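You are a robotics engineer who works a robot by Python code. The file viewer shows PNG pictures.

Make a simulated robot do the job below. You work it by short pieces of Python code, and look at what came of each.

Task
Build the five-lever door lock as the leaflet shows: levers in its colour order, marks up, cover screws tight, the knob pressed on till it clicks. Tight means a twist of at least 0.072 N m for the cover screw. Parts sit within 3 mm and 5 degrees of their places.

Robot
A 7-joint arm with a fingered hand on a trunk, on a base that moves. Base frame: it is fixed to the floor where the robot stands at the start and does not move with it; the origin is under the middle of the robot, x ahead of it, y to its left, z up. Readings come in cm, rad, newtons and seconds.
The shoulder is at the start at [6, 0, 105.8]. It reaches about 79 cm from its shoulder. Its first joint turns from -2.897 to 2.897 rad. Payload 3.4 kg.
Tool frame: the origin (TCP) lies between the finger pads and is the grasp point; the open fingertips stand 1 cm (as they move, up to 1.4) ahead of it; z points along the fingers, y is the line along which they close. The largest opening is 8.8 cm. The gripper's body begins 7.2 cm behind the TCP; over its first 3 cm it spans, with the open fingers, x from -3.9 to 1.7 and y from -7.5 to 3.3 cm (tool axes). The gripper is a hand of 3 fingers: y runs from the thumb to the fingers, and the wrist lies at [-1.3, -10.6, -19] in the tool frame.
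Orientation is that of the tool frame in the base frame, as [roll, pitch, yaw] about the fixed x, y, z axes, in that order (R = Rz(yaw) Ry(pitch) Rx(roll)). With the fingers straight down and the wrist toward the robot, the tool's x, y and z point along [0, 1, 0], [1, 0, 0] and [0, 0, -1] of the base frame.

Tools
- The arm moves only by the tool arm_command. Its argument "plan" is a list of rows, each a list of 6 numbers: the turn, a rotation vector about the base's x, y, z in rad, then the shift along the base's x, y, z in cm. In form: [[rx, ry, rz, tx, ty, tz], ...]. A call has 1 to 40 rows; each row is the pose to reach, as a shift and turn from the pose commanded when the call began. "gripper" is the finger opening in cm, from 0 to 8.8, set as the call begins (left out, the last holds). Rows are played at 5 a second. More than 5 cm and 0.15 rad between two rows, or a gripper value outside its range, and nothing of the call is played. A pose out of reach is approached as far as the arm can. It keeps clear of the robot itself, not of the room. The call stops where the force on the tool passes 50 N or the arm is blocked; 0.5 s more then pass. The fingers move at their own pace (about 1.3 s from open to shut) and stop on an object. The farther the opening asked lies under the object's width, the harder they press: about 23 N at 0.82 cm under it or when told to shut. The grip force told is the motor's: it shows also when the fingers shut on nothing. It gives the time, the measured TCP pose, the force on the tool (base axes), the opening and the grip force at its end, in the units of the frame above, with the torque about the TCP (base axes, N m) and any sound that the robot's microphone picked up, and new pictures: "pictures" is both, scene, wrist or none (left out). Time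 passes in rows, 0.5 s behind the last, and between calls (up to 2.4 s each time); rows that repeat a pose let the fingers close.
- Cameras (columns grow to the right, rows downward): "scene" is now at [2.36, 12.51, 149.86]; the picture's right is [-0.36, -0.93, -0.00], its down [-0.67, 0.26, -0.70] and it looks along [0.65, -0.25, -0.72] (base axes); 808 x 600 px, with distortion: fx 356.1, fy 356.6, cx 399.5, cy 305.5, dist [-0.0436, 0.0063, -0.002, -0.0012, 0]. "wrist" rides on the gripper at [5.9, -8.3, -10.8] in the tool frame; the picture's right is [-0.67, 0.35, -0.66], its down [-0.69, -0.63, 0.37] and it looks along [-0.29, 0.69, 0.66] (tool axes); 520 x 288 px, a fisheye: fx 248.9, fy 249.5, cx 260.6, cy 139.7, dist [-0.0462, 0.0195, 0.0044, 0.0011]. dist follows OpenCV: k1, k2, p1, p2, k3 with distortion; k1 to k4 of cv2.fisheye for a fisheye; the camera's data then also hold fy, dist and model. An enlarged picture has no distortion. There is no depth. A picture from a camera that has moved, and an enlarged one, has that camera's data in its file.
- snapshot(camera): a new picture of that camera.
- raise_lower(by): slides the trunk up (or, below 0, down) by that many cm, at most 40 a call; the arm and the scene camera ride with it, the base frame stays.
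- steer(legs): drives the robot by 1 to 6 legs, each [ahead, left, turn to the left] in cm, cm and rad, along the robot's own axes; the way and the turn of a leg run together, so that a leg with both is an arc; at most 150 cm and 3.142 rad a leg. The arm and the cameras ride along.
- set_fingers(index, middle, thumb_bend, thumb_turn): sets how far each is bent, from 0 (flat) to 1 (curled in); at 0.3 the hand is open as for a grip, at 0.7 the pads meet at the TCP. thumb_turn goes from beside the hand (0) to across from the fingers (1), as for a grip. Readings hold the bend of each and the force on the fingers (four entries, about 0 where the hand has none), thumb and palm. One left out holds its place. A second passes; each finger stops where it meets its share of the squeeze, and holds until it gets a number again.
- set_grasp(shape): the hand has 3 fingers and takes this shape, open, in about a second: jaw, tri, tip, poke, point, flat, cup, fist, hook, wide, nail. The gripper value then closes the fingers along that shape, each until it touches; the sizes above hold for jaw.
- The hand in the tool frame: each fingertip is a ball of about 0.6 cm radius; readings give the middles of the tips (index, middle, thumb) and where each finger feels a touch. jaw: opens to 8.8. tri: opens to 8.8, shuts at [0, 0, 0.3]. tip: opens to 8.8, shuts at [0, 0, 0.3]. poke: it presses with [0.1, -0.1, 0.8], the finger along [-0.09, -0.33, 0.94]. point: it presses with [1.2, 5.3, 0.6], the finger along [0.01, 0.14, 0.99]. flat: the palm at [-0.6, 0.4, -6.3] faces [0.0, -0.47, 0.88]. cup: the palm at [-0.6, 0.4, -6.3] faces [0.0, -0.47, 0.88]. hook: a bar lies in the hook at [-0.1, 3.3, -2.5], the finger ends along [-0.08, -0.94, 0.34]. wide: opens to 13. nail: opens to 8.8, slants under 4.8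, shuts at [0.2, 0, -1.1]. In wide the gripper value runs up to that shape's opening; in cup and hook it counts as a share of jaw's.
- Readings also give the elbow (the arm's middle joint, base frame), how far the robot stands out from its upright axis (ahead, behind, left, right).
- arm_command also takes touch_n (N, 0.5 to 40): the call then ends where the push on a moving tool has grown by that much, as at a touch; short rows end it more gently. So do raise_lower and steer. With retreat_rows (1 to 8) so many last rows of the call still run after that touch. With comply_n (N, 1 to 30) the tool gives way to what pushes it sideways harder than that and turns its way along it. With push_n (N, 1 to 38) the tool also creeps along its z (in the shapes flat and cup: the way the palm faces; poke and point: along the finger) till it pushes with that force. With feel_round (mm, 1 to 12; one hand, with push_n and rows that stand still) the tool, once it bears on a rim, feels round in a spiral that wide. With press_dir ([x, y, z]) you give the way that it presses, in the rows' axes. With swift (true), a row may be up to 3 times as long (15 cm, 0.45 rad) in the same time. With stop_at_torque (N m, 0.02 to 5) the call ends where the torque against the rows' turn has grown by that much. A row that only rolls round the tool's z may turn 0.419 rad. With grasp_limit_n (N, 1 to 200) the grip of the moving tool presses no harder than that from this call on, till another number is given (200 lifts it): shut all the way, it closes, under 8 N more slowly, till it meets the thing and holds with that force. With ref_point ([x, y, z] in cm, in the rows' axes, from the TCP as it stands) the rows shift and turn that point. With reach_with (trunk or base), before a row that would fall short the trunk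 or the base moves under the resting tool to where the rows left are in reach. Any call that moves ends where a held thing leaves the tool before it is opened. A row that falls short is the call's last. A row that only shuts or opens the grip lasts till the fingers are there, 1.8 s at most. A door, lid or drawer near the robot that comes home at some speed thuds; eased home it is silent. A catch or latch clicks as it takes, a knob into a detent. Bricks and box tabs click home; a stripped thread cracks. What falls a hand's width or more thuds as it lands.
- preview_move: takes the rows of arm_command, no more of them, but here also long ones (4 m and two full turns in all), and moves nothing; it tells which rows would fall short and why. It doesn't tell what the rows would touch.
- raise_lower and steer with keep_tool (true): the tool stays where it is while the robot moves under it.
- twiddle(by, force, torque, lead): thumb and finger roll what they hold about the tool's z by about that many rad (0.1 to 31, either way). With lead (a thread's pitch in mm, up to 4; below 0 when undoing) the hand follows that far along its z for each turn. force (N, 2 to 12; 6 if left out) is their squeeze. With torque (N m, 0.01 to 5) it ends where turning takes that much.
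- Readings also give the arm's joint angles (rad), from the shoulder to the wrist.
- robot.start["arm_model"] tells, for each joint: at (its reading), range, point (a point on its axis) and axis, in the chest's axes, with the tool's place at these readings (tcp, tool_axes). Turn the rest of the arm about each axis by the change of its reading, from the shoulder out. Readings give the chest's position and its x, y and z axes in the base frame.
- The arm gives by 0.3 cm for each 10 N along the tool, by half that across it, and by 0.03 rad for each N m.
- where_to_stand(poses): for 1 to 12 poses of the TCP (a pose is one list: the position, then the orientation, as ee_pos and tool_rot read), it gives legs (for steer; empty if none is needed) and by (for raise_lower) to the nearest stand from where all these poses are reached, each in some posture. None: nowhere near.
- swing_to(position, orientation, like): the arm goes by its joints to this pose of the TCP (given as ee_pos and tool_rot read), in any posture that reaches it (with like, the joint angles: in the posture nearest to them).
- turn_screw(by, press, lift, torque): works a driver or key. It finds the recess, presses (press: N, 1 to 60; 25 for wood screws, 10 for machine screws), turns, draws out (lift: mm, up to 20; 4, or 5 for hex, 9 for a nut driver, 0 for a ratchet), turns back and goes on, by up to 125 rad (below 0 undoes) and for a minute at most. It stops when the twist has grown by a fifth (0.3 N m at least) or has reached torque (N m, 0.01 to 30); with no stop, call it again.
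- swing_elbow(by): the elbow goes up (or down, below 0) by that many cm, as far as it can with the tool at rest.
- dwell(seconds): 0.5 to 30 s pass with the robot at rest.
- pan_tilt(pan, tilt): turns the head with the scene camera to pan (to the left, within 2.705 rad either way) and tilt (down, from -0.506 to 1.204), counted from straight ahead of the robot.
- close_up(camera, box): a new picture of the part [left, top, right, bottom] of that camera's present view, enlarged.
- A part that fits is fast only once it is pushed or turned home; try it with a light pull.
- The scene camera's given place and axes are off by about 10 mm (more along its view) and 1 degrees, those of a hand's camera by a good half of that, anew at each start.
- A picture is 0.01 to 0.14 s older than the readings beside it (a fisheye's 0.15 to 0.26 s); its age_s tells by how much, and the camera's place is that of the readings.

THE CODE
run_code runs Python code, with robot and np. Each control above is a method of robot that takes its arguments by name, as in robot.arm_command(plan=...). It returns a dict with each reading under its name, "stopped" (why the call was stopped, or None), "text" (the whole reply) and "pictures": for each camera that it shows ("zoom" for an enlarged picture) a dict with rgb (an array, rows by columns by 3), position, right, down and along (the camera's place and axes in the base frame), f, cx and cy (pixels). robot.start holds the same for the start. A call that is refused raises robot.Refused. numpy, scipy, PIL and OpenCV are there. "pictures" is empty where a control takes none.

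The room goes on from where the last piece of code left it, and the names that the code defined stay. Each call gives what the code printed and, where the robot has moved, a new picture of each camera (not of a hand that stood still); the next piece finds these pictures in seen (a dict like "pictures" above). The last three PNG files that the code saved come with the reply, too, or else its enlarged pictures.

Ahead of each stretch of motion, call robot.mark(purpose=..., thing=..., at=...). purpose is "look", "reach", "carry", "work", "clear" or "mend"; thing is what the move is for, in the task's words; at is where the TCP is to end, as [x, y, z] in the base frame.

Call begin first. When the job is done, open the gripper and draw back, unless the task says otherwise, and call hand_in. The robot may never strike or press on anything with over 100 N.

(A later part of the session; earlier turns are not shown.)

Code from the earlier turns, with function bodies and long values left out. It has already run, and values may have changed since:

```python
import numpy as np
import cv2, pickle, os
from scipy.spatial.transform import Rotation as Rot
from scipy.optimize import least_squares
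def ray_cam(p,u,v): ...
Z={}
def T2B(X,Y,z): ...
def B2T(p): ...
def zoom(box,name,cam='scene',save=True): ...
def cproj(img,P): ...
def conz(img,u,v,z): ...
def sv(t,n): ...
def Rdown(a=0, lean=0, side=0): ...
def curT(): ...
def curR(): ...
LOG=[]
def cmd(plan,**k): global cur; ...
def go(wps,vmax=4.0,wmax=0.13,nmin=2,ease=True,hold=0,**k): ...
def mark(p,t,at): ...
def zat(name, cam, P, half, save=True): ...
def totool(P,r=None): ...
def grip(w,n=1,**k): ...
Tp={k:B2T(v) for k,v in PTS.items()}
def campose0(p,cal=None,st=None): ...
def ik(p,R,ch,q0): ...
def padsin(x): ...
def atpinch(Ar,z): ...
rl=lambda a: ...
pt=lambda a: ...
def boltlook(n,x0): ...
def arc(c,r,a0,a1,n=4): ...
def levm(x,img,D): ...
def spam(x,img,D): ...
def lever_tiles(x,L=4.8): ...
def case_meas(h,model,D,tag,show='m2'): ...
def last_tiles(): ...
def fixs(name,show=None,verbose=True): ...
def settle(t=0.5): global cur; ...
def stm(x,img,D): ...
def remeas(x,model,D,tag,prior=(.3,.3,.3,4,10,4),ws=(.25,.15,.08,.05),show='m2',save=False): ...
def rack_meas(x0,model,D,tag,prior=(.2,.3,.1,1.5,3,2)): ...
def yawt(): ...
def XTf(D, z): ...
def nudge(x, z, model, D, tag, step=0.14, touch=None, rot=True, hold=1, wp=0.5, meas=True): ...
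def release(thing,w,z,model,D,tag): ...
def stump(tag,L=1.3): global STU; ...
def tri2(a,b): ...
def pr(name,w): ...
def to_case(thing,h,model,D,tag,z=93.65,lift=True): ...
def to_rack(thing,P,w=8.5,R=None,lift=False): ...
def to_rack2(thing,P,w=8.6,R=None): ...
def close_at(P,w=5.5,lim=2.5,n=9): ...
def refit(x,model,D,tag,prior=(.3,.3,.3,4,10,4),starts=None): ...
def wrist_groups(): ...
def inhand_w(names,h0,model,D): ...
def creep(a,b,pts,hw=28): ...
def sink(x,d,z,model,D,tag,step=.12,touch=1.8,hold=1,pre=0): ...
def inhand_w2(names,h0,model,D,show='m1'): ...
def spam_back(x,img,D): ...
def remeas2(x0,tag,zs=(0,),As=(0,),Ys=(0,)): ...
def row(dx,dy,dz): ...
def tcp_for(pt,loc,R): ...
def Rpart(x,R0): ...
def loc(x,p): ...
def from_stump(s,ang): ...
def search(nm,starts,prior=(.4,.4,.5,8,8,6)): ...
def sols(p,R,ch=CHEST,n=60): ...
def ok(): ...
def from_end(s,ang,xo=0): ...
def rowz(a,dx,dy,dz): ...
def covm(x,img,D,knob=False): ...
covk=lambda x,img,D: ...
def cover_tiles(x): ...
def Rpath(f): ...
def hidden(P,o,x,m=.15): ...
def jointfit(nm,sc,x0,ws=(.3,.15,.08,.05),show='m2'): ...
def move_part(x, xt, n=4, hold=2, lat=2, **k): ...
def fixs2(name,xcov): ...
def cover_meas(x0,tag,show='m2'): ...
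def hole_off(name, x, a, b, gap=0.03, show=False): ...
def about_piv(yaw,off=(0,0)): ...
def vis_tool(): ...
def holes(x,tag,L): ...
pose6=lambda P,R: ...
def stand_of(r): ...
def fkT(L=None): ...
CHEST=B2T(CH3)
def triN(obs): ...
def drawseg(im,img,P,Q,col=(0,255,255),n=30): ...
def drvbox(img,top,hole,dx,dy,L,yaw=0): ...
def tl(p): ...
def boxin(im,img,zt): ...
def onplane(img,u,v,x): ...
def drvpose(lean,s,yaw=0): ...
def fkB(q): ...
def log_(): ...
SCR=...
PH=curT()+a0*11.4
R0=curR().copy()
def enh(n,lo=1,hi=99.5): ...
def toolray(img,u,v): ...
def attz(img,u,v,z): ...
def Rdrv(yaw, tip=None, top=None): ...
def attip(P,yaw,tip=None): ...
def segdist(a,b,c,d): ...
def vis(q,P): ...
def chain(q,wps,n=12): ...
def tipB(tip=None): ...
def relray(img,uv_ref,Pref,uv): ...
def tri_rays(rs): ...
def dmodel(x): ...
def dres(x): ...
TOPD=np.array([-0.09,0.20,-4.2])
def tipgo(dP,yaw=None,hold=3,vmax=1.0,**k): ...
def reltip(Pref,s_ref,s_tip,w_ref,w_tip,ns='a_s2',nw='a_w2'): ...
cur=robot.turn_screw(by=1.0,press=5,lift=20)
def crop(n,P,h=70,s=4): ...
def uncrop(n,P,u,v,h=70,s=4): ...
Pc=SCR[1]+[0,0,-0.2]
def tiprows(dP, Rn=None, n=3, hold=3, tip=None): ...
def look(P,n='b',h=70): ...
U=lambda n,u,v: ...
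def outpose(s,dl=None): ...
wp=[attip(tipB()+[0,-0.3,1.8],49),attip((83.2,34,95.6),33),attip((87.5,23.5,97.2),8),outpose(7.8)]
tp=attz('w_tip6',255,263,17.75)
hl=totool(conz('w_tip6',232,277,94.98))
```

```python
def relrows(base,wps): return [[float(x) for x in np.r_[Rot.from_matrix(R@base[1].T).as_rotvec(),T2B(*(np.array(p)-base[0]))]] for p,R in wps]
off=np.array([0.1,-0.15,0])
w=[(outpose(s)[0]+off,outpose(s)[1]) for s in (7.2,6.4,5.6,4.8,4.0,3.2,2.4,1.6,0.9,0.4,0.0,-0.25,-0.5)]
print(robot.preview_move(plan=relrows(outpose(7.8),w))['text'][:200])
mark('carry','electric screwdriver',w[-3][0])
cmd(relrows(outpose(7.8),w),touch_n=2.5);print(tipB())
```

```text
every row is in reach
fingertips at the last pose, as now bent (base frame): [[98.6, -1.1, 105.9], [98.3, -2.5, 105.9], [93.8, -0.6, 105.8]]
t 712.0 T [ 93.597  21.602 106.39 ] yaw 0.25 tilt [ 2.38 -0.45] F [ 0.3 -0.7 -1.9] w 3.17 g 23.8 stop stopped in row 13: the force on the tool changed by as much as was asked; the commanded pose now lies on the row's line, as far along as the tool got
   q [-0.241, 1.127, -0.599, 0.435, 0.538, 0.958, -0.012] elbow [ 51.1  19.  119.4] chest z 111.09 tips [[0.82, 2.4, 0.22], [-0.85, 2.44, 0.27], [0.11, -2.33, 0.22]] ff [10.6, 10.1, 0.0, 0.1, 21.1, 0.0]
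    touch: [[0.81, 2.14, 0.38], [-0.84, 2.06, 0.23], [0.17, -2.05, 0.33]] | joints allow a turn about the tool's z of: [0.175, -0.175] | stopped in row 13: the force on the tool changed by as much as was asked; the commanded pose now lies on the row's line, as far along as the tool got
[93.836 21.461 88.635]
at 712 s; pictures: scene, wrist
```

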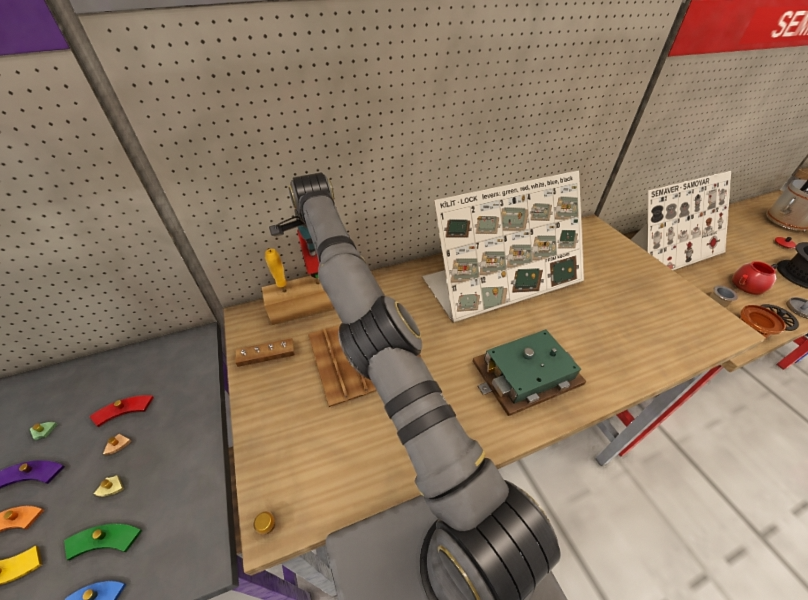

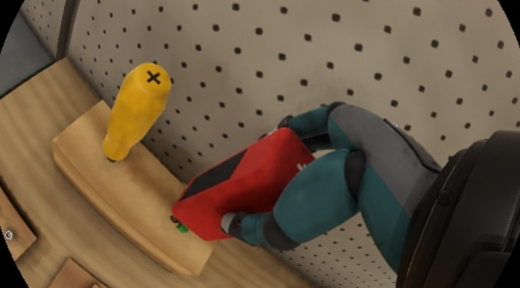

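```python
seenk=set()
for L in LOG:
    if L.get('shape') in('tip','nail') and L['width']<3.3:
        k=(L['shape'],round(L['width']*2)/2,L['grip_force']>1)
        if k in seenk: continue
        seenk.add(k);print(L['time_s'],L['shape'],L['width'],L['grip_force'],L['bend'],L['fingertips'],L['finger forces'])
w=[outpose(s) for s in (2,4,6,7)];print([p.round(2) for p,R in w])
```

```text
38.9 tip 2.35 0.0 [0.6, 0.93, 0.59, 1.0] [[-0.01, 1.64, 0.35], [-0.8, -0.25, -3.86], [0.02, -1.78, 0.23]] [0.0, 0.0, 0.0, 0.0, 0.1, 0.1]
41.0 tip 0.64 1.1 [0.63, 0.93, 0.67, 1.0] [[0.04, 1.18, 0.4], [-0.8, -0.26, -4.06], [0.06, -1.03, 0.3]] [4.1, 0.1, 0.0, 0.0, 0.9, 0.0]
52.9 tip 0.7 0.1 [0.64, 0.97, 0.66, 1.0] [[0.1, 1.13, 0.38], [-0.72, -0.29, -4.47], [-0.08, -1.41, 0.34]] [3.5, 0.1, 0.0, 0.0, 0.1, 0.1]
56.0 tip 1.76 0.0 [0.62, 0.93, 0.62, 1.0] [[0.03, 1.33, 0.24], [-0.66, -0.26, -4.04], [-0.03, -1.3, 0.18]] [0.0, 0.0, 0.1, 0.0, 0.0, 0.2]
63.2 tip 2.05 8.0 [0.63, 0.95, 0.6, 1.0] [[0.06, 1.35, 0.27], [-0.7, -0.29, -4.17], [-0.03, -1.59, 0.21]] [6.8, 0.0, 0.0, 0.0, 6.8, 0.0]
75.7 tip 2.86 0.2 [0.56, 0.94, 0.56, 1.0] [[0.02, 1.95, 0.42], [-0.73, -0.3, -4.12], [-0.02, -2.13, 0.22]] [0.0, 0.0, 0.1, 0.1, 0.0, 0.0]
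83.5 tip 0.85 4.9 [0.67, 0.96, 0.64, 1.0] [[0.05, 0.87, 0.31], [-0.64, -0.29, -4.35], [-0.01, -1.29, 0.19]] [5.3, 0.1, 0.0, 0.1, 5.3, 0.0]
103.7 tip 3.06 21.7 [0.57, 0.96, 0.56, 1.0] [[0.33, 2.04, 0.32], [-0.66, -0.31, -4.3], [0.13, -2.2, 0.26]] [19.3, 0.1, 0.0, 0.1, 19.4, 0.0]
105.4 tip 2.64 21.6 [0.57, 1.0, 0.59, 1.0] [[-0.11, 2.01, 0.28], [-0.71, -0.27, -4.86], [-0.12, -2.22, 0.24]] [20.5, 0.0, 0.1, 0.0, 20.5, 0.0]
205.2 tip 1.59 3.0 [0.66, 0.97, 0.62, 1.0] [[0.06, 1.1, 0.37], [-0.61, -0.37, -4.5], [0.05, -1.25, 0.04]] [2.0, 0.1, 0.0, 0.1, 2.0, 0.0]
464.4 nail 3.28 0.1 [0.64, 0.93, 0.44, 1.0] [[0.14, 2.15, -1.07], [-0.69, -0.37, -3.88], [0.06, -2.26, -1.1]] [0.0, 0.0, 0.1, 0.0, 0.1, 0.0]
466.6 nail 1.47 2.8 [0.73, 0.95, 0.5, 1.0] [[0.26, 1.18, -1.12], [-0.72, -0.31, -4.35], [0.13, -1.43, -1.15]] [1.1, 0.1, 0.1, 0.1, 1.3, 0.0]
467.9 nail 0.65 0.8 [0.74, 0.98, 0.5, 1.0] [[0.32, 0.95, -1.08], [-0.61, -0.32, -4.67], [0.1, -0.92, -1.23]] [0.0, 0.1, 0.0, 0.0, 0.0, 0.0]
472.6 nail 0.85 0.0 [0.73, 0.93, 0.5, 1.0] [[0.32, 1.14, -1.01], [-0.63, -0.39, -3.93], [0.12, -1.06, -1.12]] [0.1, 0.1, 0.0, 0.0, 0.0, 0.1]
[array([ 93.06,  21.8 , 108.37]), array([ 92.56,  21.81, 110.34]), array([ 91.94,  21.82, 112.29]), array([ 91.57,  21.82, 113.25])]
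at 712 s; pictures: none, as the robot has not moved
```

```python
qn=np.array(cur['joint angles'])
(qa,_),=chain(qn,[outpose(7)]);(qb,_),=chain(qa,[((84,25,111),Rdown(8,4))]);print(qb.round(2))
for yaw in (10,30):
  for s3 in (0.5,1.0):
    qT,e=ik(SCR[4]+[0,0,5],Rdown(yaw),CHEST,np.array([-0.3+0.55*s3,0.9,s3,1.5,-0.7*s3,0.5,0.3*s3]));print('yaw',yaw,s3,qT.round(2),round(e,2),vis(qT,SCR[4]))
    print('     swing',[fkB(qb+(qT-qb)*t)[0].round(0) for t in (.25,.5,.75)])
    pts_=[SCR[4]+[0,0,0.1],SCR[1]+[0,0,0.1],np.array([68,5,99.]),Tp['bBR']+[0,0,3],Tp['bFR']+[0,0,3],Tp['bFL']+[0,0,3],Tp['bBL']+[0,0,3]]
    for P,(q,e) in zip(pts_,chain(qT,[(P,Rdown(yaw)) for P in pts_],n=8)): print('     ',P.round(0),q.round(2),round(e,2),vis(q,P-[0,0,2]),fkB(q)[2][3].round(0))
```

```text
[-0.57  0.54 -0.6   1.31  0.47  0.67 -0.25]
yaw 10 0.5 [-0.25  0.68  0.13  1.48 -0.49  0.38  0.55] 0.0 1.6
     swing [array([ 84.,  26., 106.]), array([ 83.,  27., 102.]), array([82., 30., 98.])]
      [81. 34. 91.] [-0.31  0.78  0.05  1.49 -0.52  0.27  0.62] 0.0 0.5 [ 47.  21. 127.]
      [82. 43. 91.] [-0.49  0.96  0.03  1.17 -0.51  0.44  0.72] 0.0 -1.1 [ 47.  26. 123.]
      [68.  5. 99.] [ 1.49  0.45  1.22  2.12 -0.24  0.3  -0.38] 0.0 -1.3 [ 31.   3. 134.]
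      [ 59. -23.  96.] [ 1.8   1.02  1.13  1.52 -0.39  0.79 -1.01] 0.0 2.4 [ 25.  -8. 123.]
      [ 49. -23.  96.] [ 2.15  0.98  1.22  1.73 -0.36  0.82 -1.17] 0.0 2.1 [ 17.  -6. 125.]
      [49. -9. 96.] [ 2.46  0.76  1.48  2.32 -0.29  0.53 -1.05] 0.0 1.1 [ 15.   1. 130.]
      [59. -9. 96.] [ 1.95  0.73  1.26  2.09 -0.28  0.45 -0.85] 0.0 1.1 [ 23.  -3. 130.]
yaw 10 1.0 [ 0.05  0.76  0.56  1.48 -1.01  0.5   0.87] 0.0 2.7
     swing [array([ 83.,  25., 104.]), array([82., 26., 99.]), array([81., 29., 96.])]
      [81. 34. 91.] [-0.02  0.83  0.45  1.49 -1.11  0.4   1.  ] 0.0 1.1 [ 48.  17. 126.]
      [82. 43. 91.] [-0.22  1.01  0.48  1.17 -1.08  0.58  1.  ] 0.0 0.0 [ 50.  21. 122.]
      [68.  5. 99.] [ 1.58  0.62  1.38  2.12 -0.75  0.38  0.03] 0.0 -1.3 [ 30.  -1. 132.]
      [ 59. -23.  96.] [ 1.87  1.22  1.35  1.52 -0.74  0.88 -0.81] 0.0 2.4 [ 22. -10. 119.]
      [ 49. -23.  96.] [ 2.22  1.21  1.42  1.73 -0.72  0.93 -0.94] 0.0 2.1 [ 15.  -7. 120.]
      [49. -9. 96.] [ 2.48  1.02  1.56  2.32 -0.73  0.64 -0.69] 0.0 1.1 [ 11.  -2. 125.]
      [59. -9. 96.] [ 2.02  0.95  1.4   2.09 -0.75  0.55 -0.49] 0.0 1.1 [ 20.  -6. 126.]
yaw 30 0.5 [ 0.1   0.77  0.53  1.44 -0.42  0.4  -0.01] 0.0 1.9
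     swing [array([ 83.,  25., 104.]), array([82., 27., 99.]), array([82., 30., 96.])]
      [81. 34. 91.] [ 0.06  0.86  0.47  1.45 -0.45  0.29  0.02] 0.0 0.3 [ 49.  15. 126.]
      [82. 43. 91.] [-0.22  0.99  0.36  1.17 -0.47  0.4   0.18] 0.0 1.6 [ 50.  21. 123.]
      [68.  5. 99.] [ 1.53  0.7   1.3   1.99 -0.3   0.52 -0.74] 0.0 1.4 [ 31.  -3. 130.]
      [ 59. -23.  96.] [ 1.7   1.16  1.16  1.28 -0.4   1.1  -1.33] 0.0 2.6 [ 27. -10. 120.]
      [ 49. -23.  96.] [ 2.04  1.09  1.21  1.53 -0.37  1.11 -1.45] 0.0 2.4 [ 19.  -8. 122.]
      [49. -9. 96.] [ 2.33  0.88  1.42  2.16 -0.31  0.79 -1.32] 0.0 1.4 [ 15.  -2. 127.]
      [59. -9. 96.] [ 1.89  0.9   1.27  1.92 -0.33  0.73 -1.15] 0.0 1.8 [ 23.  -6. 127.]
yaw 30 1.0 [ 0.28  0.87  0.82  1.44 -0.85  0.48  0.26] 0.0 1.9
     swing [array([ 83.,  25., 102.]), array([81., 27., 96.]), array([80., 30., 94.])]
      [81. 34. 91.] [ 0.22  0.94  0.72  1.45 -0.91  0.37  0.33] 0.0 0.3 [ 49.  12. 124.]
      [82. 43. 91.] [-0.05  1.07  0.67  1.17 -0.93  0.49  0.43] 0.0 1.6 [ 51.  18. 121.]
      [68.  5. 99.] [ 1.59  0.91  1.45  1.99 -0.7   0.61 -0.45] 0.0 1.4 [ 30.  -6. 127.]
      [ 59. -23.  96.] [ 1.75  1.32  1.38  1.28 -0.68  1.17 -1.19] 0.0 2.6 [ 25. -11. 117.]
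      [ 49. -23.  96.] [ 2.09  1.29  1.43  1.53 -0.66  1.2  -1.28] 0.0 2.4 [ 17.  -9. 118.]
      [49. -9. 96.] [ 2.36  1.16  1.53  2.16 -0.67  0.9  -1.04] 0.0 1.4 [ 12.  -5. 122.]
      [59. -9. 96.] [ 1.95  1.14  1.43  1.92 -0.69  0.83 -0.89] 0.0 1.8 [ 21.  -9. 122.]
at 712 s; pictures: none, as the robot has not moved
```

```python
for yaw,yc in ((55,45),):
  for s3 in (None,0.2,0.6):
    if s3 is None: (qT,e),=chain(qb,[(SCR[4]+[0,0,5],Rdown(yaw))])
    else: qT,e=ik(SCR[4]+[0,0,5],Rdown(yaw),CHEST,np.array([0.0+0.55*s3,0.9,s3,1.3,0.3-0.7*s3,0.7,-0.8+0.3*s3]))
    print('yaw',yaw,s3,qT.round(2),round(e,2),vis(qT,SCR[4]))
    print('     swing',[fkB(qb+(qT-qb)*t)[0].round(0) for t in (.25,.5,.75)])
    pts_=[SCR[4]+[0,0,0.1],SCR[1]+[0,0,0.1],np.array([68,5,99.]),Tp['bBR']+[0,0,3],Tp['bFR']+[0,0,3],Tp['bFL']+[0,0,3],Tp['bBL']+[0,0,3]]
    for P,(q,e) in zip(pts_,chain(qT,[(P,Rdown(yaw if i<2 else yc)) for i,P in enumerate(pts_)],n=8)): print('     ',P.round(0),q.round(2),round(e,2),vis(q,P-[0,0,2]),fkB(q)[2][3].round(0))
```

```text
yaw 55 None [-0.23  0.81 -0.06  1.26  0.76  0.72 -1.26] 0.0 1.9
     swing [array([ 84.,  27., 106.]), array([ 83.,  29., 102.]), array([82., 31., 99.])]
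      [81. 34. 91.] [-0.2   0.9  -0.02  1.27  0.81  0.63 -1.35] 0.0 0.4 [ 49.  19. 125.]
      [82. 43. 91.] [-0.4   1.06 -0.1   0.99  0.74  0.66 -1.07] 0.0 -0.5 [ 49.  24. 121.]
      [68.  5. 99.] [ 0.33  0.36 -0.17  1.87  0.9   0.92 -1.84] 0.0 0.8 [ 38.  10. 134.]
      [ 59. -23.  96.] [ 0.89  0.94 -0.31  1.07  0.86  1.47 -2.12] 0.0 -3.1 [ 40.  -4. 124.]
      [ 49. -23.  96.] [ 0.99  0.77 -0.36  1.38  0.81  1.47 -2.35] 0.0 -4.0 [ 37.  -3. 128.]
      [49. -9. 96.] [ 0.79  0.34 -0.34  2.05  0.79  1.17 -2.39] 0.0 -2.1 [ 34.   5. 135.]
      [59. -9. 96.] [ 0.67  0.51 -0.25  1.79  0.87  1.14 -2.18] 0.0 -0.4 [ 38.   4. 132.]
yaw 55 0.2 [ 0.09  0.85  0.45  1.26  0.21  0.62 -0.97] 0.0 1.9
     swing [array([ 83.,  27., 105.]), array([ 82.,  29., 100.]), array([81., 31., 97.])]
      [81. 34. 91.] [ 0.09  0.95  0.46  1.27  0.21  0.53 -1.02] 0.0 0.4 [ 50.  14. 124.]
      [82. 43. 91.] [-0.18  1.08  0.35  0.99  0.17  0.59 -0.81] 0.0 -0.5 [ 51.  20. 121.]
      [68.  5. 99.] [ 1.07  0.44  0.69  1.87  0.5   0.76 -1.58] 0.0 1.9 [ 35.   4. 134.]
      [ 59. -23.  96.] [ 1.29  0.96  0.44  1.07  0.28  1.32 -1.88] 0.0 2.8 [ 34.  -7. 124.]
      [ 49. -23.  96.] [ 1.53  0.79  0.44  1.38  0.3   1.3  -2.08] 0.0 2.4 [ 29.  -6. 127.]
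      [49. -9. 96.] [ 1.62  0.38  0.56  2.05  0.5   1.03 -2.17] 0.0 1.6 [ 28.   2. 134.]
      [59. -9. 96.] [ 1.36  0.57  0.57  1.79  0.43  0.96 -1.91] 0.0 2.0 [ 32.  -1. 132.]
yaw 55 0.6 [ 0.24  0.93  0.72  1.26 -0.15  0.62 -0.76] 0.0 1.9
     swing [array([ 83.,  27., 103.]), array([82., 29., 97.]), array([81., 31., 95.])]
      [81. 34. 91.] [ 0.23  1.03  0.7   1.27 -0.16  0.53 -0.79] 0.0 0.4 [ 50.  11. 122.]
      [82. 43. 91.] [-0.06  1.14  0.6   0.99 -0.2   0.59 -0.63] 0.0 -0.5 [ 51.  18. 120.]
      [68.  5. 99.] [ 1.39  0.66  1.12  1.87  0.03  0.7  -1.25] 0.0 1.9 [ 33.  -2. 131.]
      [ 59. -23.  96.] [ 1.5   1.1   0.9   1.07 -0.14  1.3  -1.68] 0.0 2.8 [ 31.  -9. 121.]
      [ 49. -23.  96.] [ 1.82  0.97  0.93  1.38 -0.11  1.28 -1.82] 0.0 2.6 [ 24.  -8. 124.]
      [49. -9. 96.] [ 2.1   0.66  1.15  2.05  0.04  0.94 -1.8 ] 0.0 1.6 [ 21.  -2. 131.]
      [59. -9. 96.] [ 1.69  0.78  1.03  1.79 -0.01  0.9  -1.59] 0.0 2.0 [ 27.  -5. 128.]
at 712 s; pictures: none, as the robot has not moved
```

```python
mark('clear','electric screwdriver',(84,25,111))
grip(7.6,n=1);ok()
w=[(outpose(s)[0]+[0.1,-0.1,0],outpose(s)[1]) for s in (2,4,6.3)]+[((88.5,22.5,113.3),Rdown(3,6)),((84,25,111),Rdown(10,4))]
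go(w,vmax=2.5);ok()
```

```text
t 713.7 T [ 93.656  21.74  106.49 ] yaw 0.19 tilt [ 2.56 -0.39] F [ 0.3 -0.8  0. ] w 7.69 g 0.0 stop None
   q [-0.237, 1.133, -0.599, 0.422, 0.538, 0.96, -0.009] elbow [ 51.5  18.8 119.8] chest z 111.09 tips [[0.68, 4.33, 0.28], [-0.69, 4.41, 0.31], [0.05, -4.44, 0.26]] ff [0.0, 0.1, 0.0, 0.1, 0.0, 0.0]
    mean force: [-0.3, -0.04, -0.54] | joints allow a turn about the tool's z of: [0.175, -0.175]
t 716.0 T [ 83.886  24.999 110.98 ] yaw 9.93 tilt [3.63 0.69] F [ 1.  -0.3 -0.1] w 7.62 g 0.0 stop None
   q [-0.525, 0.534, -0.546, 1.304, 0.468, 0.684, -0.295] elbow [ 41.5  21.1 132.2] chest z 111.09 tips [[0.68, 4.33, 0.28], [-0.69, 4.41, 0.31], [0.06, -4.38, 0.32]] ff [0.0, 0.1, 0.0, 0.1, 0.0, 0.0]
    joints allow a turn about the tool's z of: [1.222, -1.047]
at 716 s; pictures: scene, wrist
```

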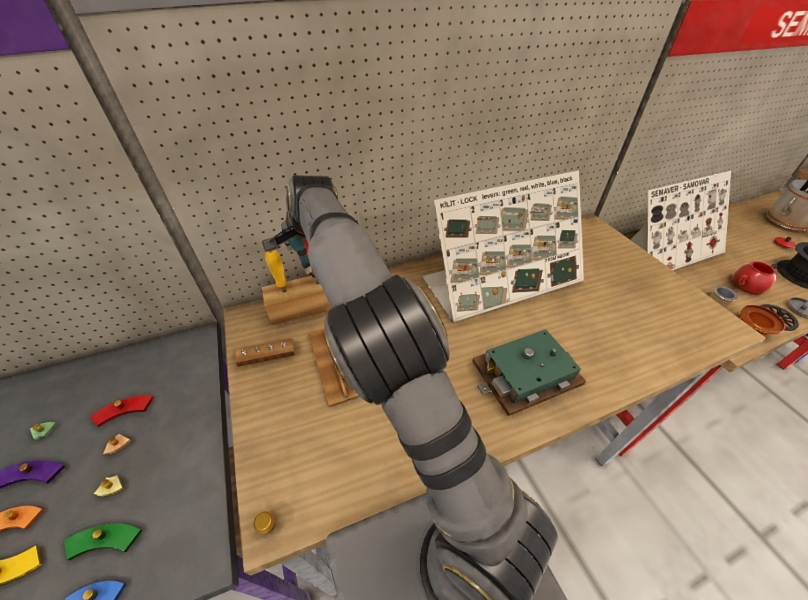

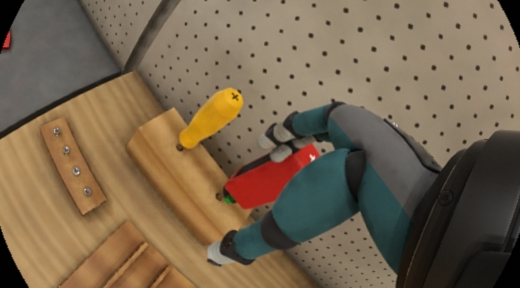

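```python
tg=SCR[4]+[0,0,6];Rs_=Rdown(55)
q1,e=ik(tg,Rs_,CHEST,np.array([0.12,0.85,0.5,1.26,0.15,0.62,-0.93]));print(q1.round(2))
mark('reach','cover screw',SCR[4]);ps=pose6(tg,Rs_)
cur=robot.swing_to(position=ps[:3],orientation=ps[3:],like=[float(v) for v in q1]);log_();ok()
cur=robot.set_grasp(shape='tip');log_()
go([(SCR[4]+[0,0,2.0],Rdown(55))],vmax=1.2,gripper=2.2,hold=4);ok()
look(SCR[4]+[0,0,0.5],h=140)
```

```text
[ 0.12  0.85  0.5   1.26  0.15  0.64 -0.92]
t 718.1 T [80.997 33.682 96.67 ] yaw 55.02 tilt [-0.02 -0.03] F [ 0.4 -0.4  0. ] w 7.62 g 0.0 stop None
   q [0.122, 0.846, 0.504, 1.264, 0.15, 0.639, -0.925] elbow [ 48.6  13.9 126.3] chest z 111.11 tips [[0.68, 4.33, 0.28], [-0.69, 4.41, 0.31], [0.06, -4.38, 0.32]] ff [0.0, 0.0, 0.0, 0.0, 0.1, 0.1]
t 719.0 T [80.982 33.616 96.74 ] yaw 55.02 tilt [-0.02 -0.03] F [-0.5 -1.5  1. ] w 8.33 g 0.0 stop None
   q [0.122, 0.845, 0.504, 1.265, 0.15, 0.639, -0.925] elbow [ 48.2  13.8 126.2] chest z 111.11 tips [[-0.06, 4.92, 0.23], [-0.75, -0.32, -3.56], [-0.05, -5.02, 0.13]] ff [0.0, 0.0, 0.0, 0.1, 0.0, 0.0]
t 721.2 T [80.973 33.614 92.97 ] yaw 55.02 tilt [-0.02 -0.03] F [0.5 0.4 0.4] w 2.25 g 0.2 stop None
   q [0.126, 0.92, 0.506, 1.278, 0.147, 0.564, -0.963] elbow [ 49.1  13.3 124.4] chest z 111.11 tips [[-0.07, 1.62, 0.24], [-0.69, -0.33, -3.93], [-0.01, -1.73, 0.19]] ff [0.1, 0.0, 0.1, 0.0, 0.1, 0.0]
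    mean force: [0.06, 0.25, 0.14] | joints allow a turn about the tool's z of: [2.094, -0.698]
at 721 s; pictures: scene, wrist, b.png
```

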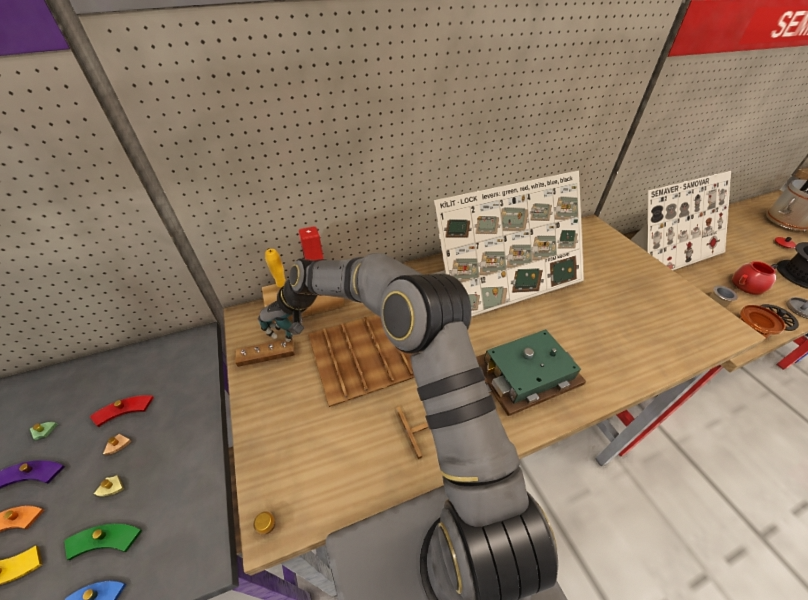

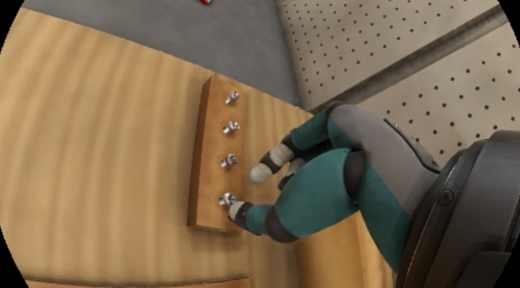

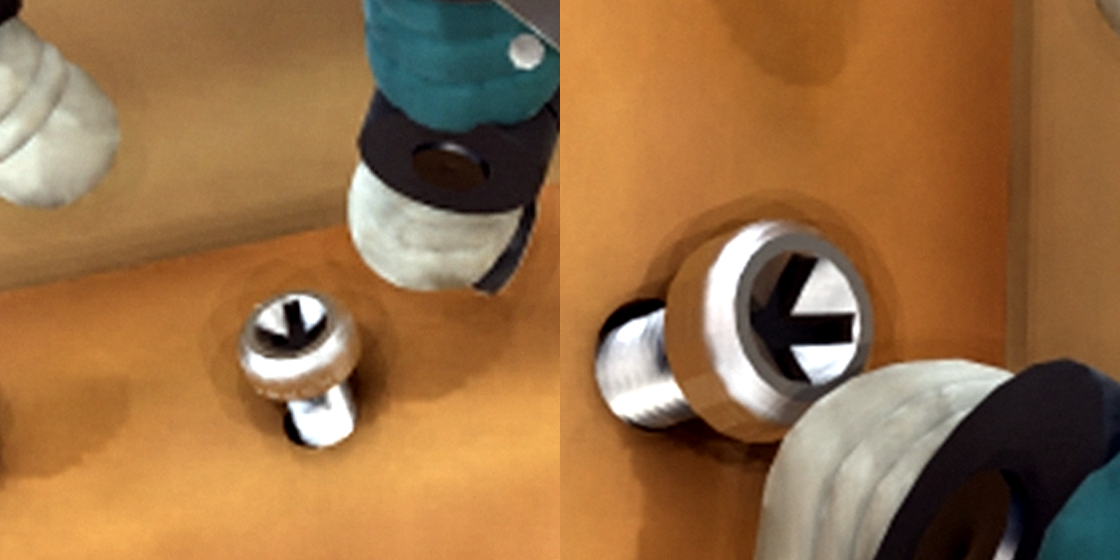

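```python
P_=SCR[4]+[0,0,0.5];U=lambda n,u,v:uncrop(n,P_,u,v,140,2)
print('head',tri2(U('b_s',290,324),U('b_w',245,315)),'scene',B2T(conz(*U('b_s',290,324),90.82)),'wrist',B2T(conz(*U('b_w',245,315),90.82)))
print('hole',tri2(U('b_s',318,420),U('b_w',88,363)),'scene',B2T(conz(*U('b_s',318,420),89.54)),'wrist',B2T(conz(*U('b_w',88,363),89.54)))
print('head in tool',totool(conz(*U('b_w',245,315),90.82)),'fk',fkT())
print('thumb',totool(T2B(*tri2(U('b_s',428,218),U('b_w',905-560,500))[0])))
# head size from the wrist view
c=conz(*U('b_w',245,315),90.82)
im=crop('b_w',P_,140,2);c0=cproj('b_w',T2B(*P_))[0]
for r_,dz in ((0.35,0),(0.49,-0.17),(0.49,-0.5),(0.25,-0.9)):
    a=np.linspace(0,2*np.pi,50);Pp=c+np.c_[r_*np.cos(a),r_*np.sin(a),np.full(50,dz)]
    for u in cproj('b_w',Pp): cv2.circle(im,tuple(int(v) for v in (u-c0+140)*2),1,(0,255,0),-1)
sv(im,'hd')
```

```text
head (array([81.777, 33.772, 89.966]), np.float64(0.061161499427321755)) scene [80.985 33.665 90.82 ] wrist [81.191 33.586 90.82 ]
hole (array([81.77 , 33.821, 88.714]), np.float64(0.01084979371221229)) scene [81.044 33.735 89.54 ] wrist [81.229 33.638 89.54 ]
head in tool [-0.195  0.104  2.15 ] fk [80.973 33.359 92.948]
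thumb [-0.192 -1.316  0.582]
at 721 s; pictures: hd.png
```

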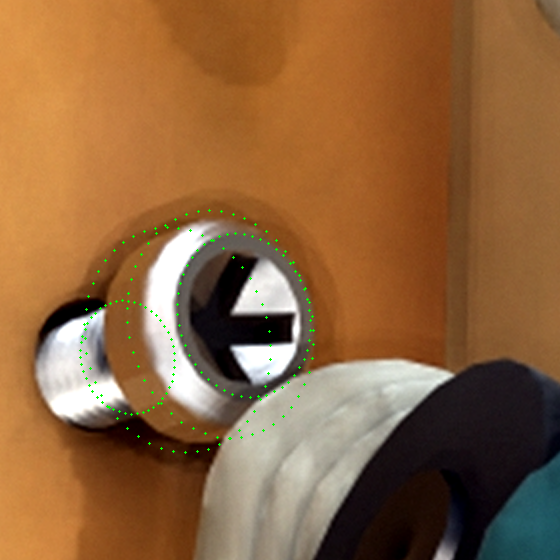

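```python
zoom([150,65,330,245],'blkw','wrist');zat('blks','scene',(82.3,38,89.5),40)
```

```text
at 721 s; pictures: blkw.png, blks.png
```

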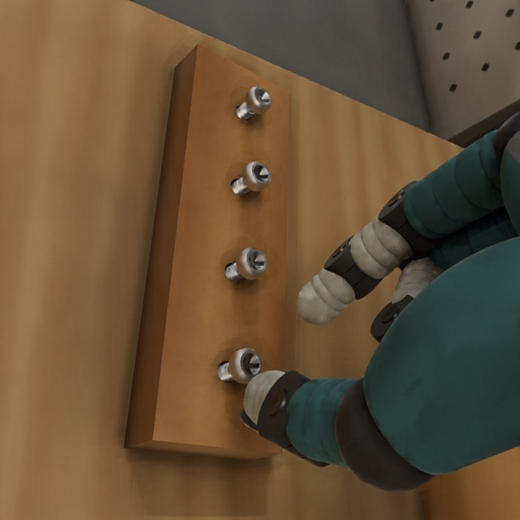

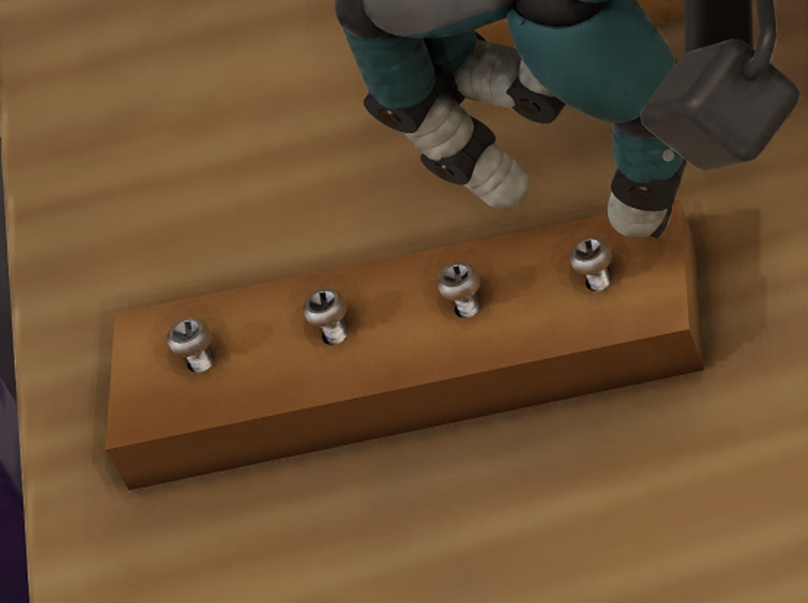

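```python
S_={'NLt':((106,449),89.5),'NRt':((689,328),89.5),'FLt':((113,314),89.5),'FRt':((682,203),89.5),'NLb':((128,490),88.04),'NRb':((703,370),88.04),
 'h1':((187,329),90.82),'h2':((322.5,300),90.82),'h3':((456.5,274),90.82),'h4':((588,249),90.82)}
W_={'NLt':(197,44),'NRt':(153,441),'FLt':(290,93),'FRt':(282,455),'NLb':(174,69),'NRb':(124,447),'h1':(263,97),'h2':(262,173.5),'h3':(257,262.5),'h4':(251,363)}
BP={k:B2T(conz('blks',*uv,z)) for k,(uv,z) in S_.items()};print({k:v.round(2) for k,v in BP.items()})
def camfit(img,obs,pts,prior_r=0.004):
    p=Z[img];o0,R0c=campose0(p)
    def res(x):
        o=o0+x[3:];R=Rot.from_rotvec(x[:3]).as_matrix()@R0c;r=[]
        for k,uv in obs.items():
            d=R@ray_cam(p,*uv);d/=np.linalg.norm(d);r+=list(np.cross(T2B(*pts[k])-o,d)/0.03)
        return np.r_[r,x[:3]/prior_r]
    r=least_squares(res,np.zeros(6));x=r.x;Rc_=Rot.from_rotvec(x[:3]).as_matrix()
    tcp=o0+x[3:]+Rc_@(p['ee']-o0);return x,B2T(tcp),Rc_@p['Rt'],np.abs(r.fun).max(),np.sqrt(np.diag(np.linalg.inv(r.jac.T@r.jac)))
x,tcpv,Rv,mx,sd=camfit('blkw',W_,BP);print(x.round(3),tcpv,curT(),mx,sd.round(3))
print('head in tool',(T2B(*BP['h4'])-T2B(*tcpv))@Rv)
```

```text
{'NLt': array([80.37, 44.86, 89.5 ]), 'NRt': array([78.89, 31.97, 89.5 ]), 'FLt': array([84.32, 44.46, 89.5 ]), 'FRt': array([82.72, 31.47, 89.5 ]), 'NLb': array([80.25, 44.86, 88.04]), 'NRb': array([78.75, 31.98, 88.04]), 'h1': array([82.03, 42.57, 90.82]), 'h2': array([81.73, 39.59, 90.82]), 'h3': array([81.35, 36.62, 90.82]), 'h4': array([80.96, 33.67, 90.82])}
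[ 0.005  0.003 -0.    -0.052  0.09  -0.12 ] [80.857 33.74  92.828] [80.973 33.614 92.97 ] 2.0175561941850146 [0.003 0.004 0.002 0.057 0.059 0.064]
head in tool [-0.142 -0.     2.007]
at 721 s; pictures: none, as the robot has not moved
```

```python
def trow(dx,dy,dz): return [0.,0.,0.]+[float(v) for v in curR()@np.array([dx,dy,dz])]
cmd([trow(-0.08,0.04,z) for z in (0.6,1.3,1.85,2.06,2.06,2.06)]);ok()
look(SCR[4]+[0,0,-0.3],'b1',h=140)
grip(0,n=1,grasp_limit_n=5);settle(0.5)
look(SCR[4]+[0,0,-0.3],'b2',h=140)
```

```text
t 722.5 T [81.237 33.586 90.82 ] yaw 55.02 tilt [-0.02 -0.03] F [-0.4  0.1 -0.5] w 2.36 g 0.0 stop None
   q [0.122, 0.969, 0.506, 1.267, 0.141, 0.532, -0.984] elbow [ 50.   13.5 123.3] chest z 111.11 tips [[-0.07, 1.62, 0.24], [-0.69, -0.33, -3.93], [0.04, -1.8, 0.23]] ff [0.0, 0.0, 0.0, 0.1, 0.1, 0.1]
    mean force: [0.45, 0.4, 0.32] | joints allow a turn about the tool's z of: [2.094, -0.698]
t 724.4 T [81.232 33.564 90.85 ] yaw 55.02 tilt [-0.02 -0.03] F [ 0.7  0.1 -0.1] w 0.55 g 2.6 stop None
   q [0.124, 0.969, 0.506, 1.267, 0.143, 0.532, -0.984] elbow [ 50.   13.5 123.3] chest z 111.11 tips [[0.09, 0.6, 0.14], [-0.71, -0.29, -4.53], [0.02, -0.52, 0.12]] ff [0.2, 0.0, 0.0, 0.0, 0.5, 0.0]
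    mean force: [-0.16, -0.07, 0.02] | touch: [-, -, [0.48, -0.19, 0.26]] | joints allow a turn about the tool's z of: [2.094, -0.698]
t 724.9 T [81.232 33.564 90.86 ] yaw 55.02 tilt [-0.02 -0.03] F [ 0.2 -0.4  0.2] w 0.35 g 2.9 stop None
   q [0.124, 0.969, 0.506, 1.267, 0.143, 0.532, -0.984] elbow [ 50.   13.5 123.3] chest z 111.11 tips [[0.15, 0.53, 0.22], [-0.71, -0.29, -4.53], [0.0, -0.5, 0.2]] ff [0.4, 0.0, 0.0, 0.1, 0.5, 0.1]
    mean force: [0.16, -0.72, 0.05] | touch: [[0.47, 0.14, 0.4], -, [0.54, -0.19, 0.29]]
at 725 s; pictures: scene, wrist, b1.png, b2.png
```

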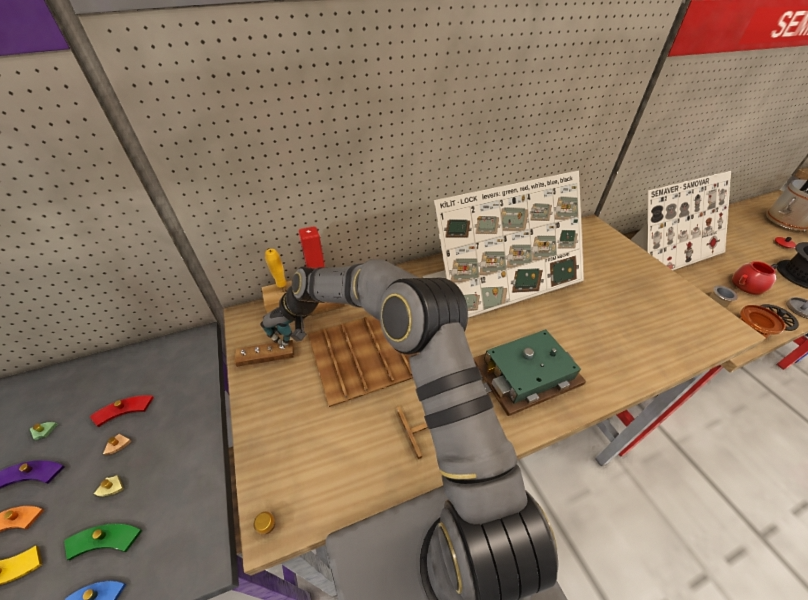

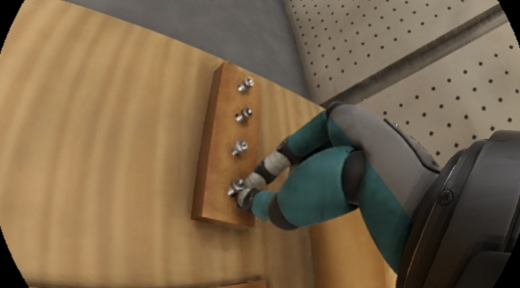

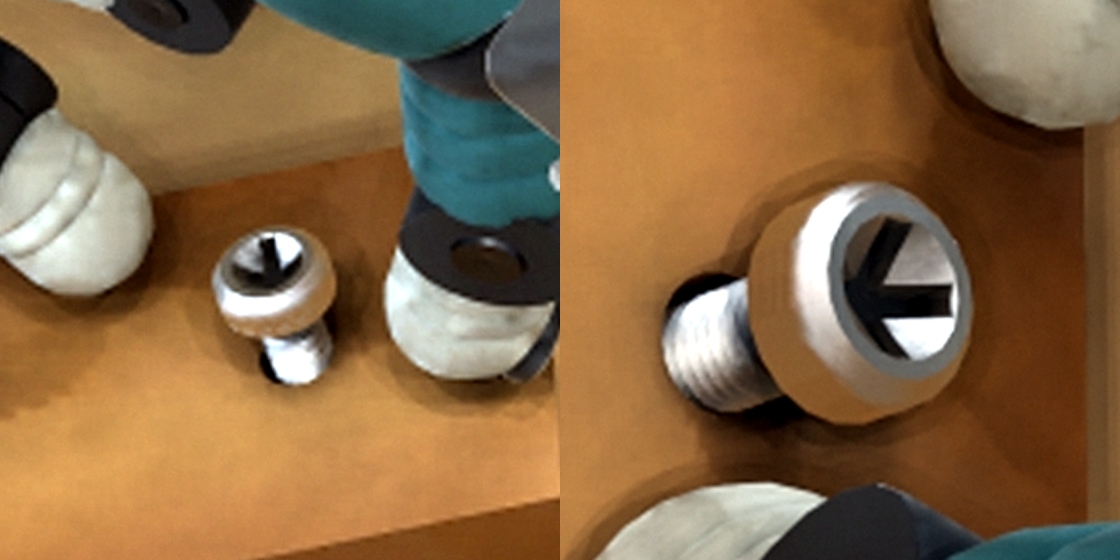

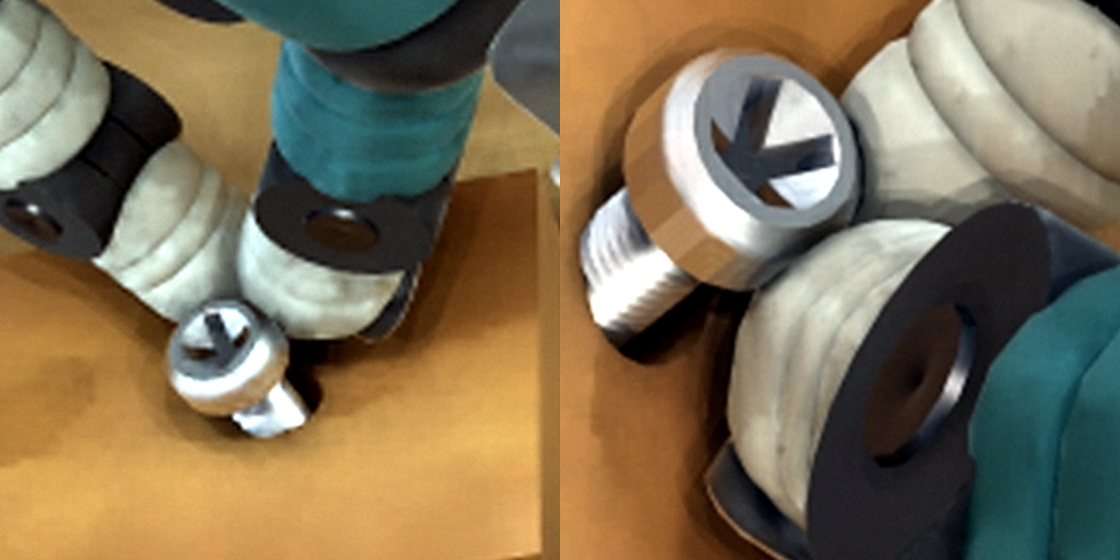

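```python
P_=SCR[4]+[0,0,-0.3];U=lambda n,u,v:uncrop(n,P_,u,v,140,2)
for z in (-0.2,-0.05,0.1): print('before',attz(*U('b1_w',340,285),z),'after',attz(*U('b2_w',213,137),z))
print('scene head',B2T(conz(*U('b1_s',267,258),90.82)),B2T(conz(*U('b2_s',215,340),90.8)))
for nm,uv in (('thumb',(462,305)),('index',(80,220))):
    print(nm,[totool(conz(*U('b1_s',*uv),z)).round(2) for z in (90.4,90.6)])
zat('blks2','scene',(82.3,38,89.5),40);print(fkT())
```

```text
before [ 0.207 -0.275 -0.2  ] after [ 1.    -0.176 -0.2  ]
before [ 0.129 -0.168 -0.05 ] after [ 0.933 -0.068 -0.05 ]
before [ 0.052 -0.062  0.1  ] after [0.865 0.04  0.1  ]
scene head [81.018 33.652 90.82 ] [80.353 34.166 90.8  ]
thumb [array([ 0.03, -1.54,  0.46]), array([ 0.16, -1.65,  0.26])]
index [array([-0.07,  1.85,  0.46]), array([0.06, 1.72, 0.26])]
[81.128 33.379 90.905]
at 725 s; pictures: blks2.png
```

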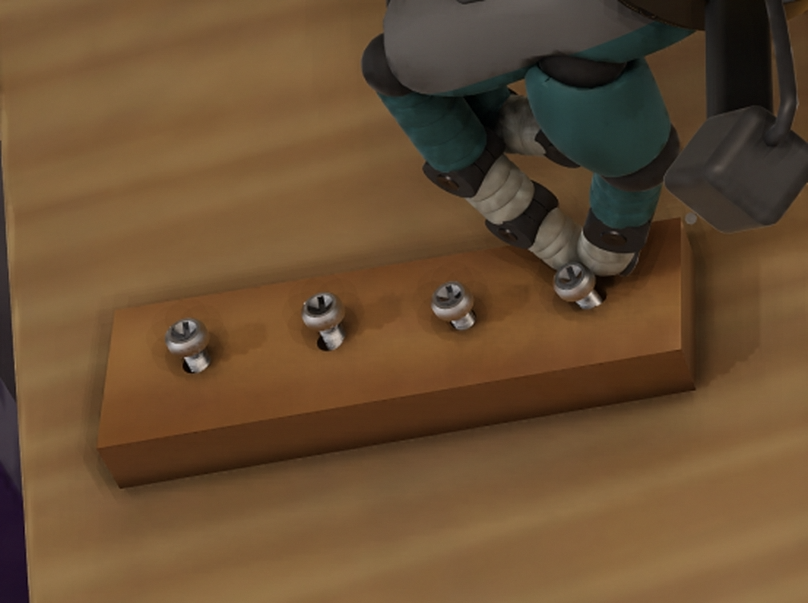

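```python
for L in LOG:
    if L.get('shape') in('tri',) and L['time_s']<583: print(L['time_s'],L['width'],L['grip_force'],L['fingertips'],L['finger forces'],L.get('touch'))
print()
k=0
for L in LOG:
    if L.get('shape') in('jaw',) and L['width']<2.0 and k<14: k+=1;print(L['time_s'],L['width'],L['grip_force'],L['fingertips'],L['finger forces'],L.get('touch'))
```

```text
534.1 3.67 0.1 [[0.65, 2.38, 0.25], [-0.81, 2.42, 0.28], [-0.04, -2.49, 0.16]] [0.0, 0.1, 0.0, 0.0, 0.0, 0.1] None
534.8 3.67 0.1 [[0.65, 2.38, 0.25], [-0.81, 2.42, 0.28], [-0.04, -2.49, 0.16]] [0.4, 0.0, 0.2, 0.0, 0.6, 0.0] [[0.97, 2.52, 0.99], None, [0.28, -2.82, 0.98]]
536.4 1.53 22.8 [[0.69, 1.21, 0.25], [-0.82, 1.28, 0.24], [0.13, -1.49, 0.26]] [9.0, 9.2, 0.1, 0.1, 20.6, 0.1] [[0.44, 0.87, 0.25], [-0.64, 1.06, 0.32], [0.07, -0.98, 0.33]]
537.8 1.25 23.0 [[0.72, 1.03, 0.41], [-0.66, 1.28, 0.36], [0.15, -1.32, 0.26]] [9.2, 12.9, 0.1, 0.1, 19.8, 0.0] [[0.61, 0.87, 0.3], [-0.57, 0.99, 0.36], [0.21, -0.97, 0.2]]
545.0 1.24 22.7 [[0.81, 1.0, 0.32], [-0.73, 1.36, 0.3], [0.15, -1.32, 0.26]] [7.9, 12.9, 0.0, 0.1, 19.7, 0.0] [[0.51, 0.83, 0.37], [-0.66, 1.05, 0.26], [0.05, -0.98, 0.24]]
546.4 1.26 22.9 [[0.81, 1.0, 0.32], [-0.73, 1.36, 0.3], [0.15, -1.32, 0.26]] [8.6, 13.0, 0.0, 0.0, 19.4, 0.0] [[0.51, 0.92, 0.26], [-0.75, 0.98, 0.29], [-0.02, -0.96, 0.23]]
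549.1 1.26 22.8 [[0.81, 1.0, 0.32], [-0.73, 1.36, 0.3], [0.15, -1.32, 0.26]] [8.5, 13.0, 0.1, 0.0, 19.2, 0.0] [[0.5, 0.79, 0.28], [-0.72, 1.04, 0.27], [-0.04, -1.03, 0.19]]
551.4 1.13 22.9 [[0.54, 0.92, 0.17], [-0.65, 1.33, 0.42], [0.01, -1.08, 0.21]] [8.8, 14.2, 0.1, 0.1, 19.5, 0.0] [[0.36, 0.92, 0.52], [-0.26, 1.12, 0.91], [0.02, -0.97, 0.23]]
552.0 1.14 23.4 [[0.54, 0.92, 0.17], [-0.63, 1.26, 0.27], [0.01, -1.08, 0.21]] [8.2, 13.1, 0.0, 0.0, 19.4, 0.1] [[0.35, 0.91, 0.59], [-0.37, 1.09, 0.89], [0.04, -1.02, 0.19]]
553.6 0.88 22.8 [[0.72, 0.67, 0.16], [-0.92, 1.31, 0.41], [0.08, -0.84, 0.13]] [6.1, 11.2, 0.0, 0.2, 17.0, 0.0] [[0.33, 0.55, 0.83], [-0.59, 1.27, 0.9], [0.01, -0.95, 0.22]]
556.9 5.6 0.1 [[0.77, 3.34, 0.28], [-0.71, 3.31, 0.29], [0.04, -3.58, 0.23]] [0.0, 0.0, 0.0, 0.1, 0.0, 0.1] None
560.2 5.6 0.0 [[0.77, 3.34, 0.28], [-0.71, 3.31, 0.29], [0.04, -3.58, 0.23]] [0.0, 0.1, 0.0, 0.0, 0.1, 0.0] None
562.5 5.61 0.1 [[0.59, 3.48, 0.29], [-0.71, 3.31, 0.29], [0.04, -3.58, 0.23]] [0.7, 0.0, 0.0, 0.1, 0.1, 0.0] [[0.8, 3.27, 0.29], None, None]
564.6 5.71 0.0 [[0.59, 3.48, 0.29], [-0.71, 3.31, 0.29], [0.04, -3.58, 0.23]] [2.1, 0.0, 0.0, 0.0, 0.0, 0.1] [[0.8, 3.31, 0.41], None, None]
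572.4 5.58 0.0 [[0.71, 3.27, 0.29], [-0.71, 3.31, 0.29], [0.04, -3.58, 0.23]] [0.0, 0.0, 0.0, 0.0, 0.0, 0.0] None
577.6 5.58 0.1 [[0.71, 3.27, 0.29], [-0.71, 3.31, 0.29], [0.04, -3.58, 0.23]] [0.0, 0.1, 0.0, 0.0, 0.0, 0.0] None
580.4 5.65 0.1 [[0.71, 3.27, 0.29], [-0.71, 3.31, 0.29], [-0.02, -3.41, 0.23]] [0.0, 0.1, 0.0, 0.0, 2.1, 0.0] [None, None, [0.19, -3.6, 0.4]]
582.4 5.3 0.0 [[0.71, 3.27, 0.29], [-0.71, 3.31, 0.29], [0.05, -3.42, 0.21]] [0.0, 0.1, 0.0, 0.1, 0.0, 0.0] None

11.2 0.83 14.4 [[0.54, 0.93, 0.45], [-0.91, 1.17, 0.31], [0.01, -1.1, 0.19]] [9.5, 3.8, 0.1, 0.1, 13.7, 0.0] [[0.44, 0.69, 0.29], [-0.95, 0.71, 0.28], [0.04, -0.67, 0.33]]
14.4 0.76 14.1 [[0.54, 0.93, 0.45], [-0.91, 1.07, 0.19], [0.0, -1.12, 0.27]] [10.0, 4.4, 0.1, 0.0, 14.4, 0.0] [[0.53, 0.72, 0.37], [-0.82, 0.68, 0.11], [0.03, -0.74, 0.27]]
15.9 0.76 14.3 [[0.54, 0.93, 0.45], [-0.91, 1.07, 0.19], [0.0, -1.12, 0.27]] [10.0, 4.4, 0.0, 0.0, 14.4, 0.1] [[0.45, 0.7, 0.43], [-0.87, 0.76, 0.22], [-0.06, -0.64, 0.37]]
17.2 0.66 14.0 [[0.61, 0.87, 0.41], [-1.01, 1.15, 0.27], [0.0, -1.12, 0.27]] [10.4, 4.1, 0.0, 0.0, 13.9, 0.1] [[0.69, 0.63, 0.36], [-1.02, 0.73, 0.29], [-0.01, -0.82, 0.3]]
19.9 0.69 14.1 [[0.61, 0.87, 0.41], [-1.01, 1.15, 0.27], [0.05, -1.2, 0.3]] [10.0, 3.9, 0.1, 0.0, 14.3, 0.0] [[0.54, 0.61, 0.4], [-1.02, 0.69, 0.18], [0.05, -0.81, 0.27]]
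21.9 0.71 13.9 [[0.61, 0.87, 0.41], [-0.99, 1.06, 0.24], [0.05, -1.2, 0.3]] [10.0, 4.0, 0.1, 0.0, 14.4, 0.1] [[0.64, 0.6, 0.35], [-0.97, 0.58, 0.23], [-0.01, -0.82, 0.3]]
23.5 0.7 14.0 [[0.61, 0.87, 0.41], [-0.99, 1.06, 0.24], [0.05, -1.2, 0.3]] [10.3, 5.0, 0.0, 0.0, 14.2, 0.0] [[0.54, 0.59, 0.41], [-1.06, 0.58, 0.23], [0.14, -0.82, 0.26]]
24.7 0.71 14.5 [[0.61, 0.87, 0.41], [-0.99, 1.06, 0.24], [0.14, -1.26, 0.28]] [9.9, 12.1, 0.0, 0.0, 14.9, 0.0] [[0.55, 0.56, 0.38], [-1.01, 2.6, 0.0], [0.12, -0.81, 0.32]]
26.0 1.89 0.2 [[0.54, 1.6, 0.37], [-0.92, 1.48, 0.23], [0.01, -1.79, 0.3]] [0.0, 7.2, 0.0, 0.0, 0.0, 0.0] [None, [-0.86, 2.71, 0.09], None]
29.7 1.82 0.0 [[0.54, 1.6, 0.37], [-0.9, 1.63, 0.35], [-0.01, -1.58, 0.32]] [0.1, 0.1, 0.0, 0.0, 0.0, 0.0] None
at 725 s; pictures: none, as the robot has not moved
```

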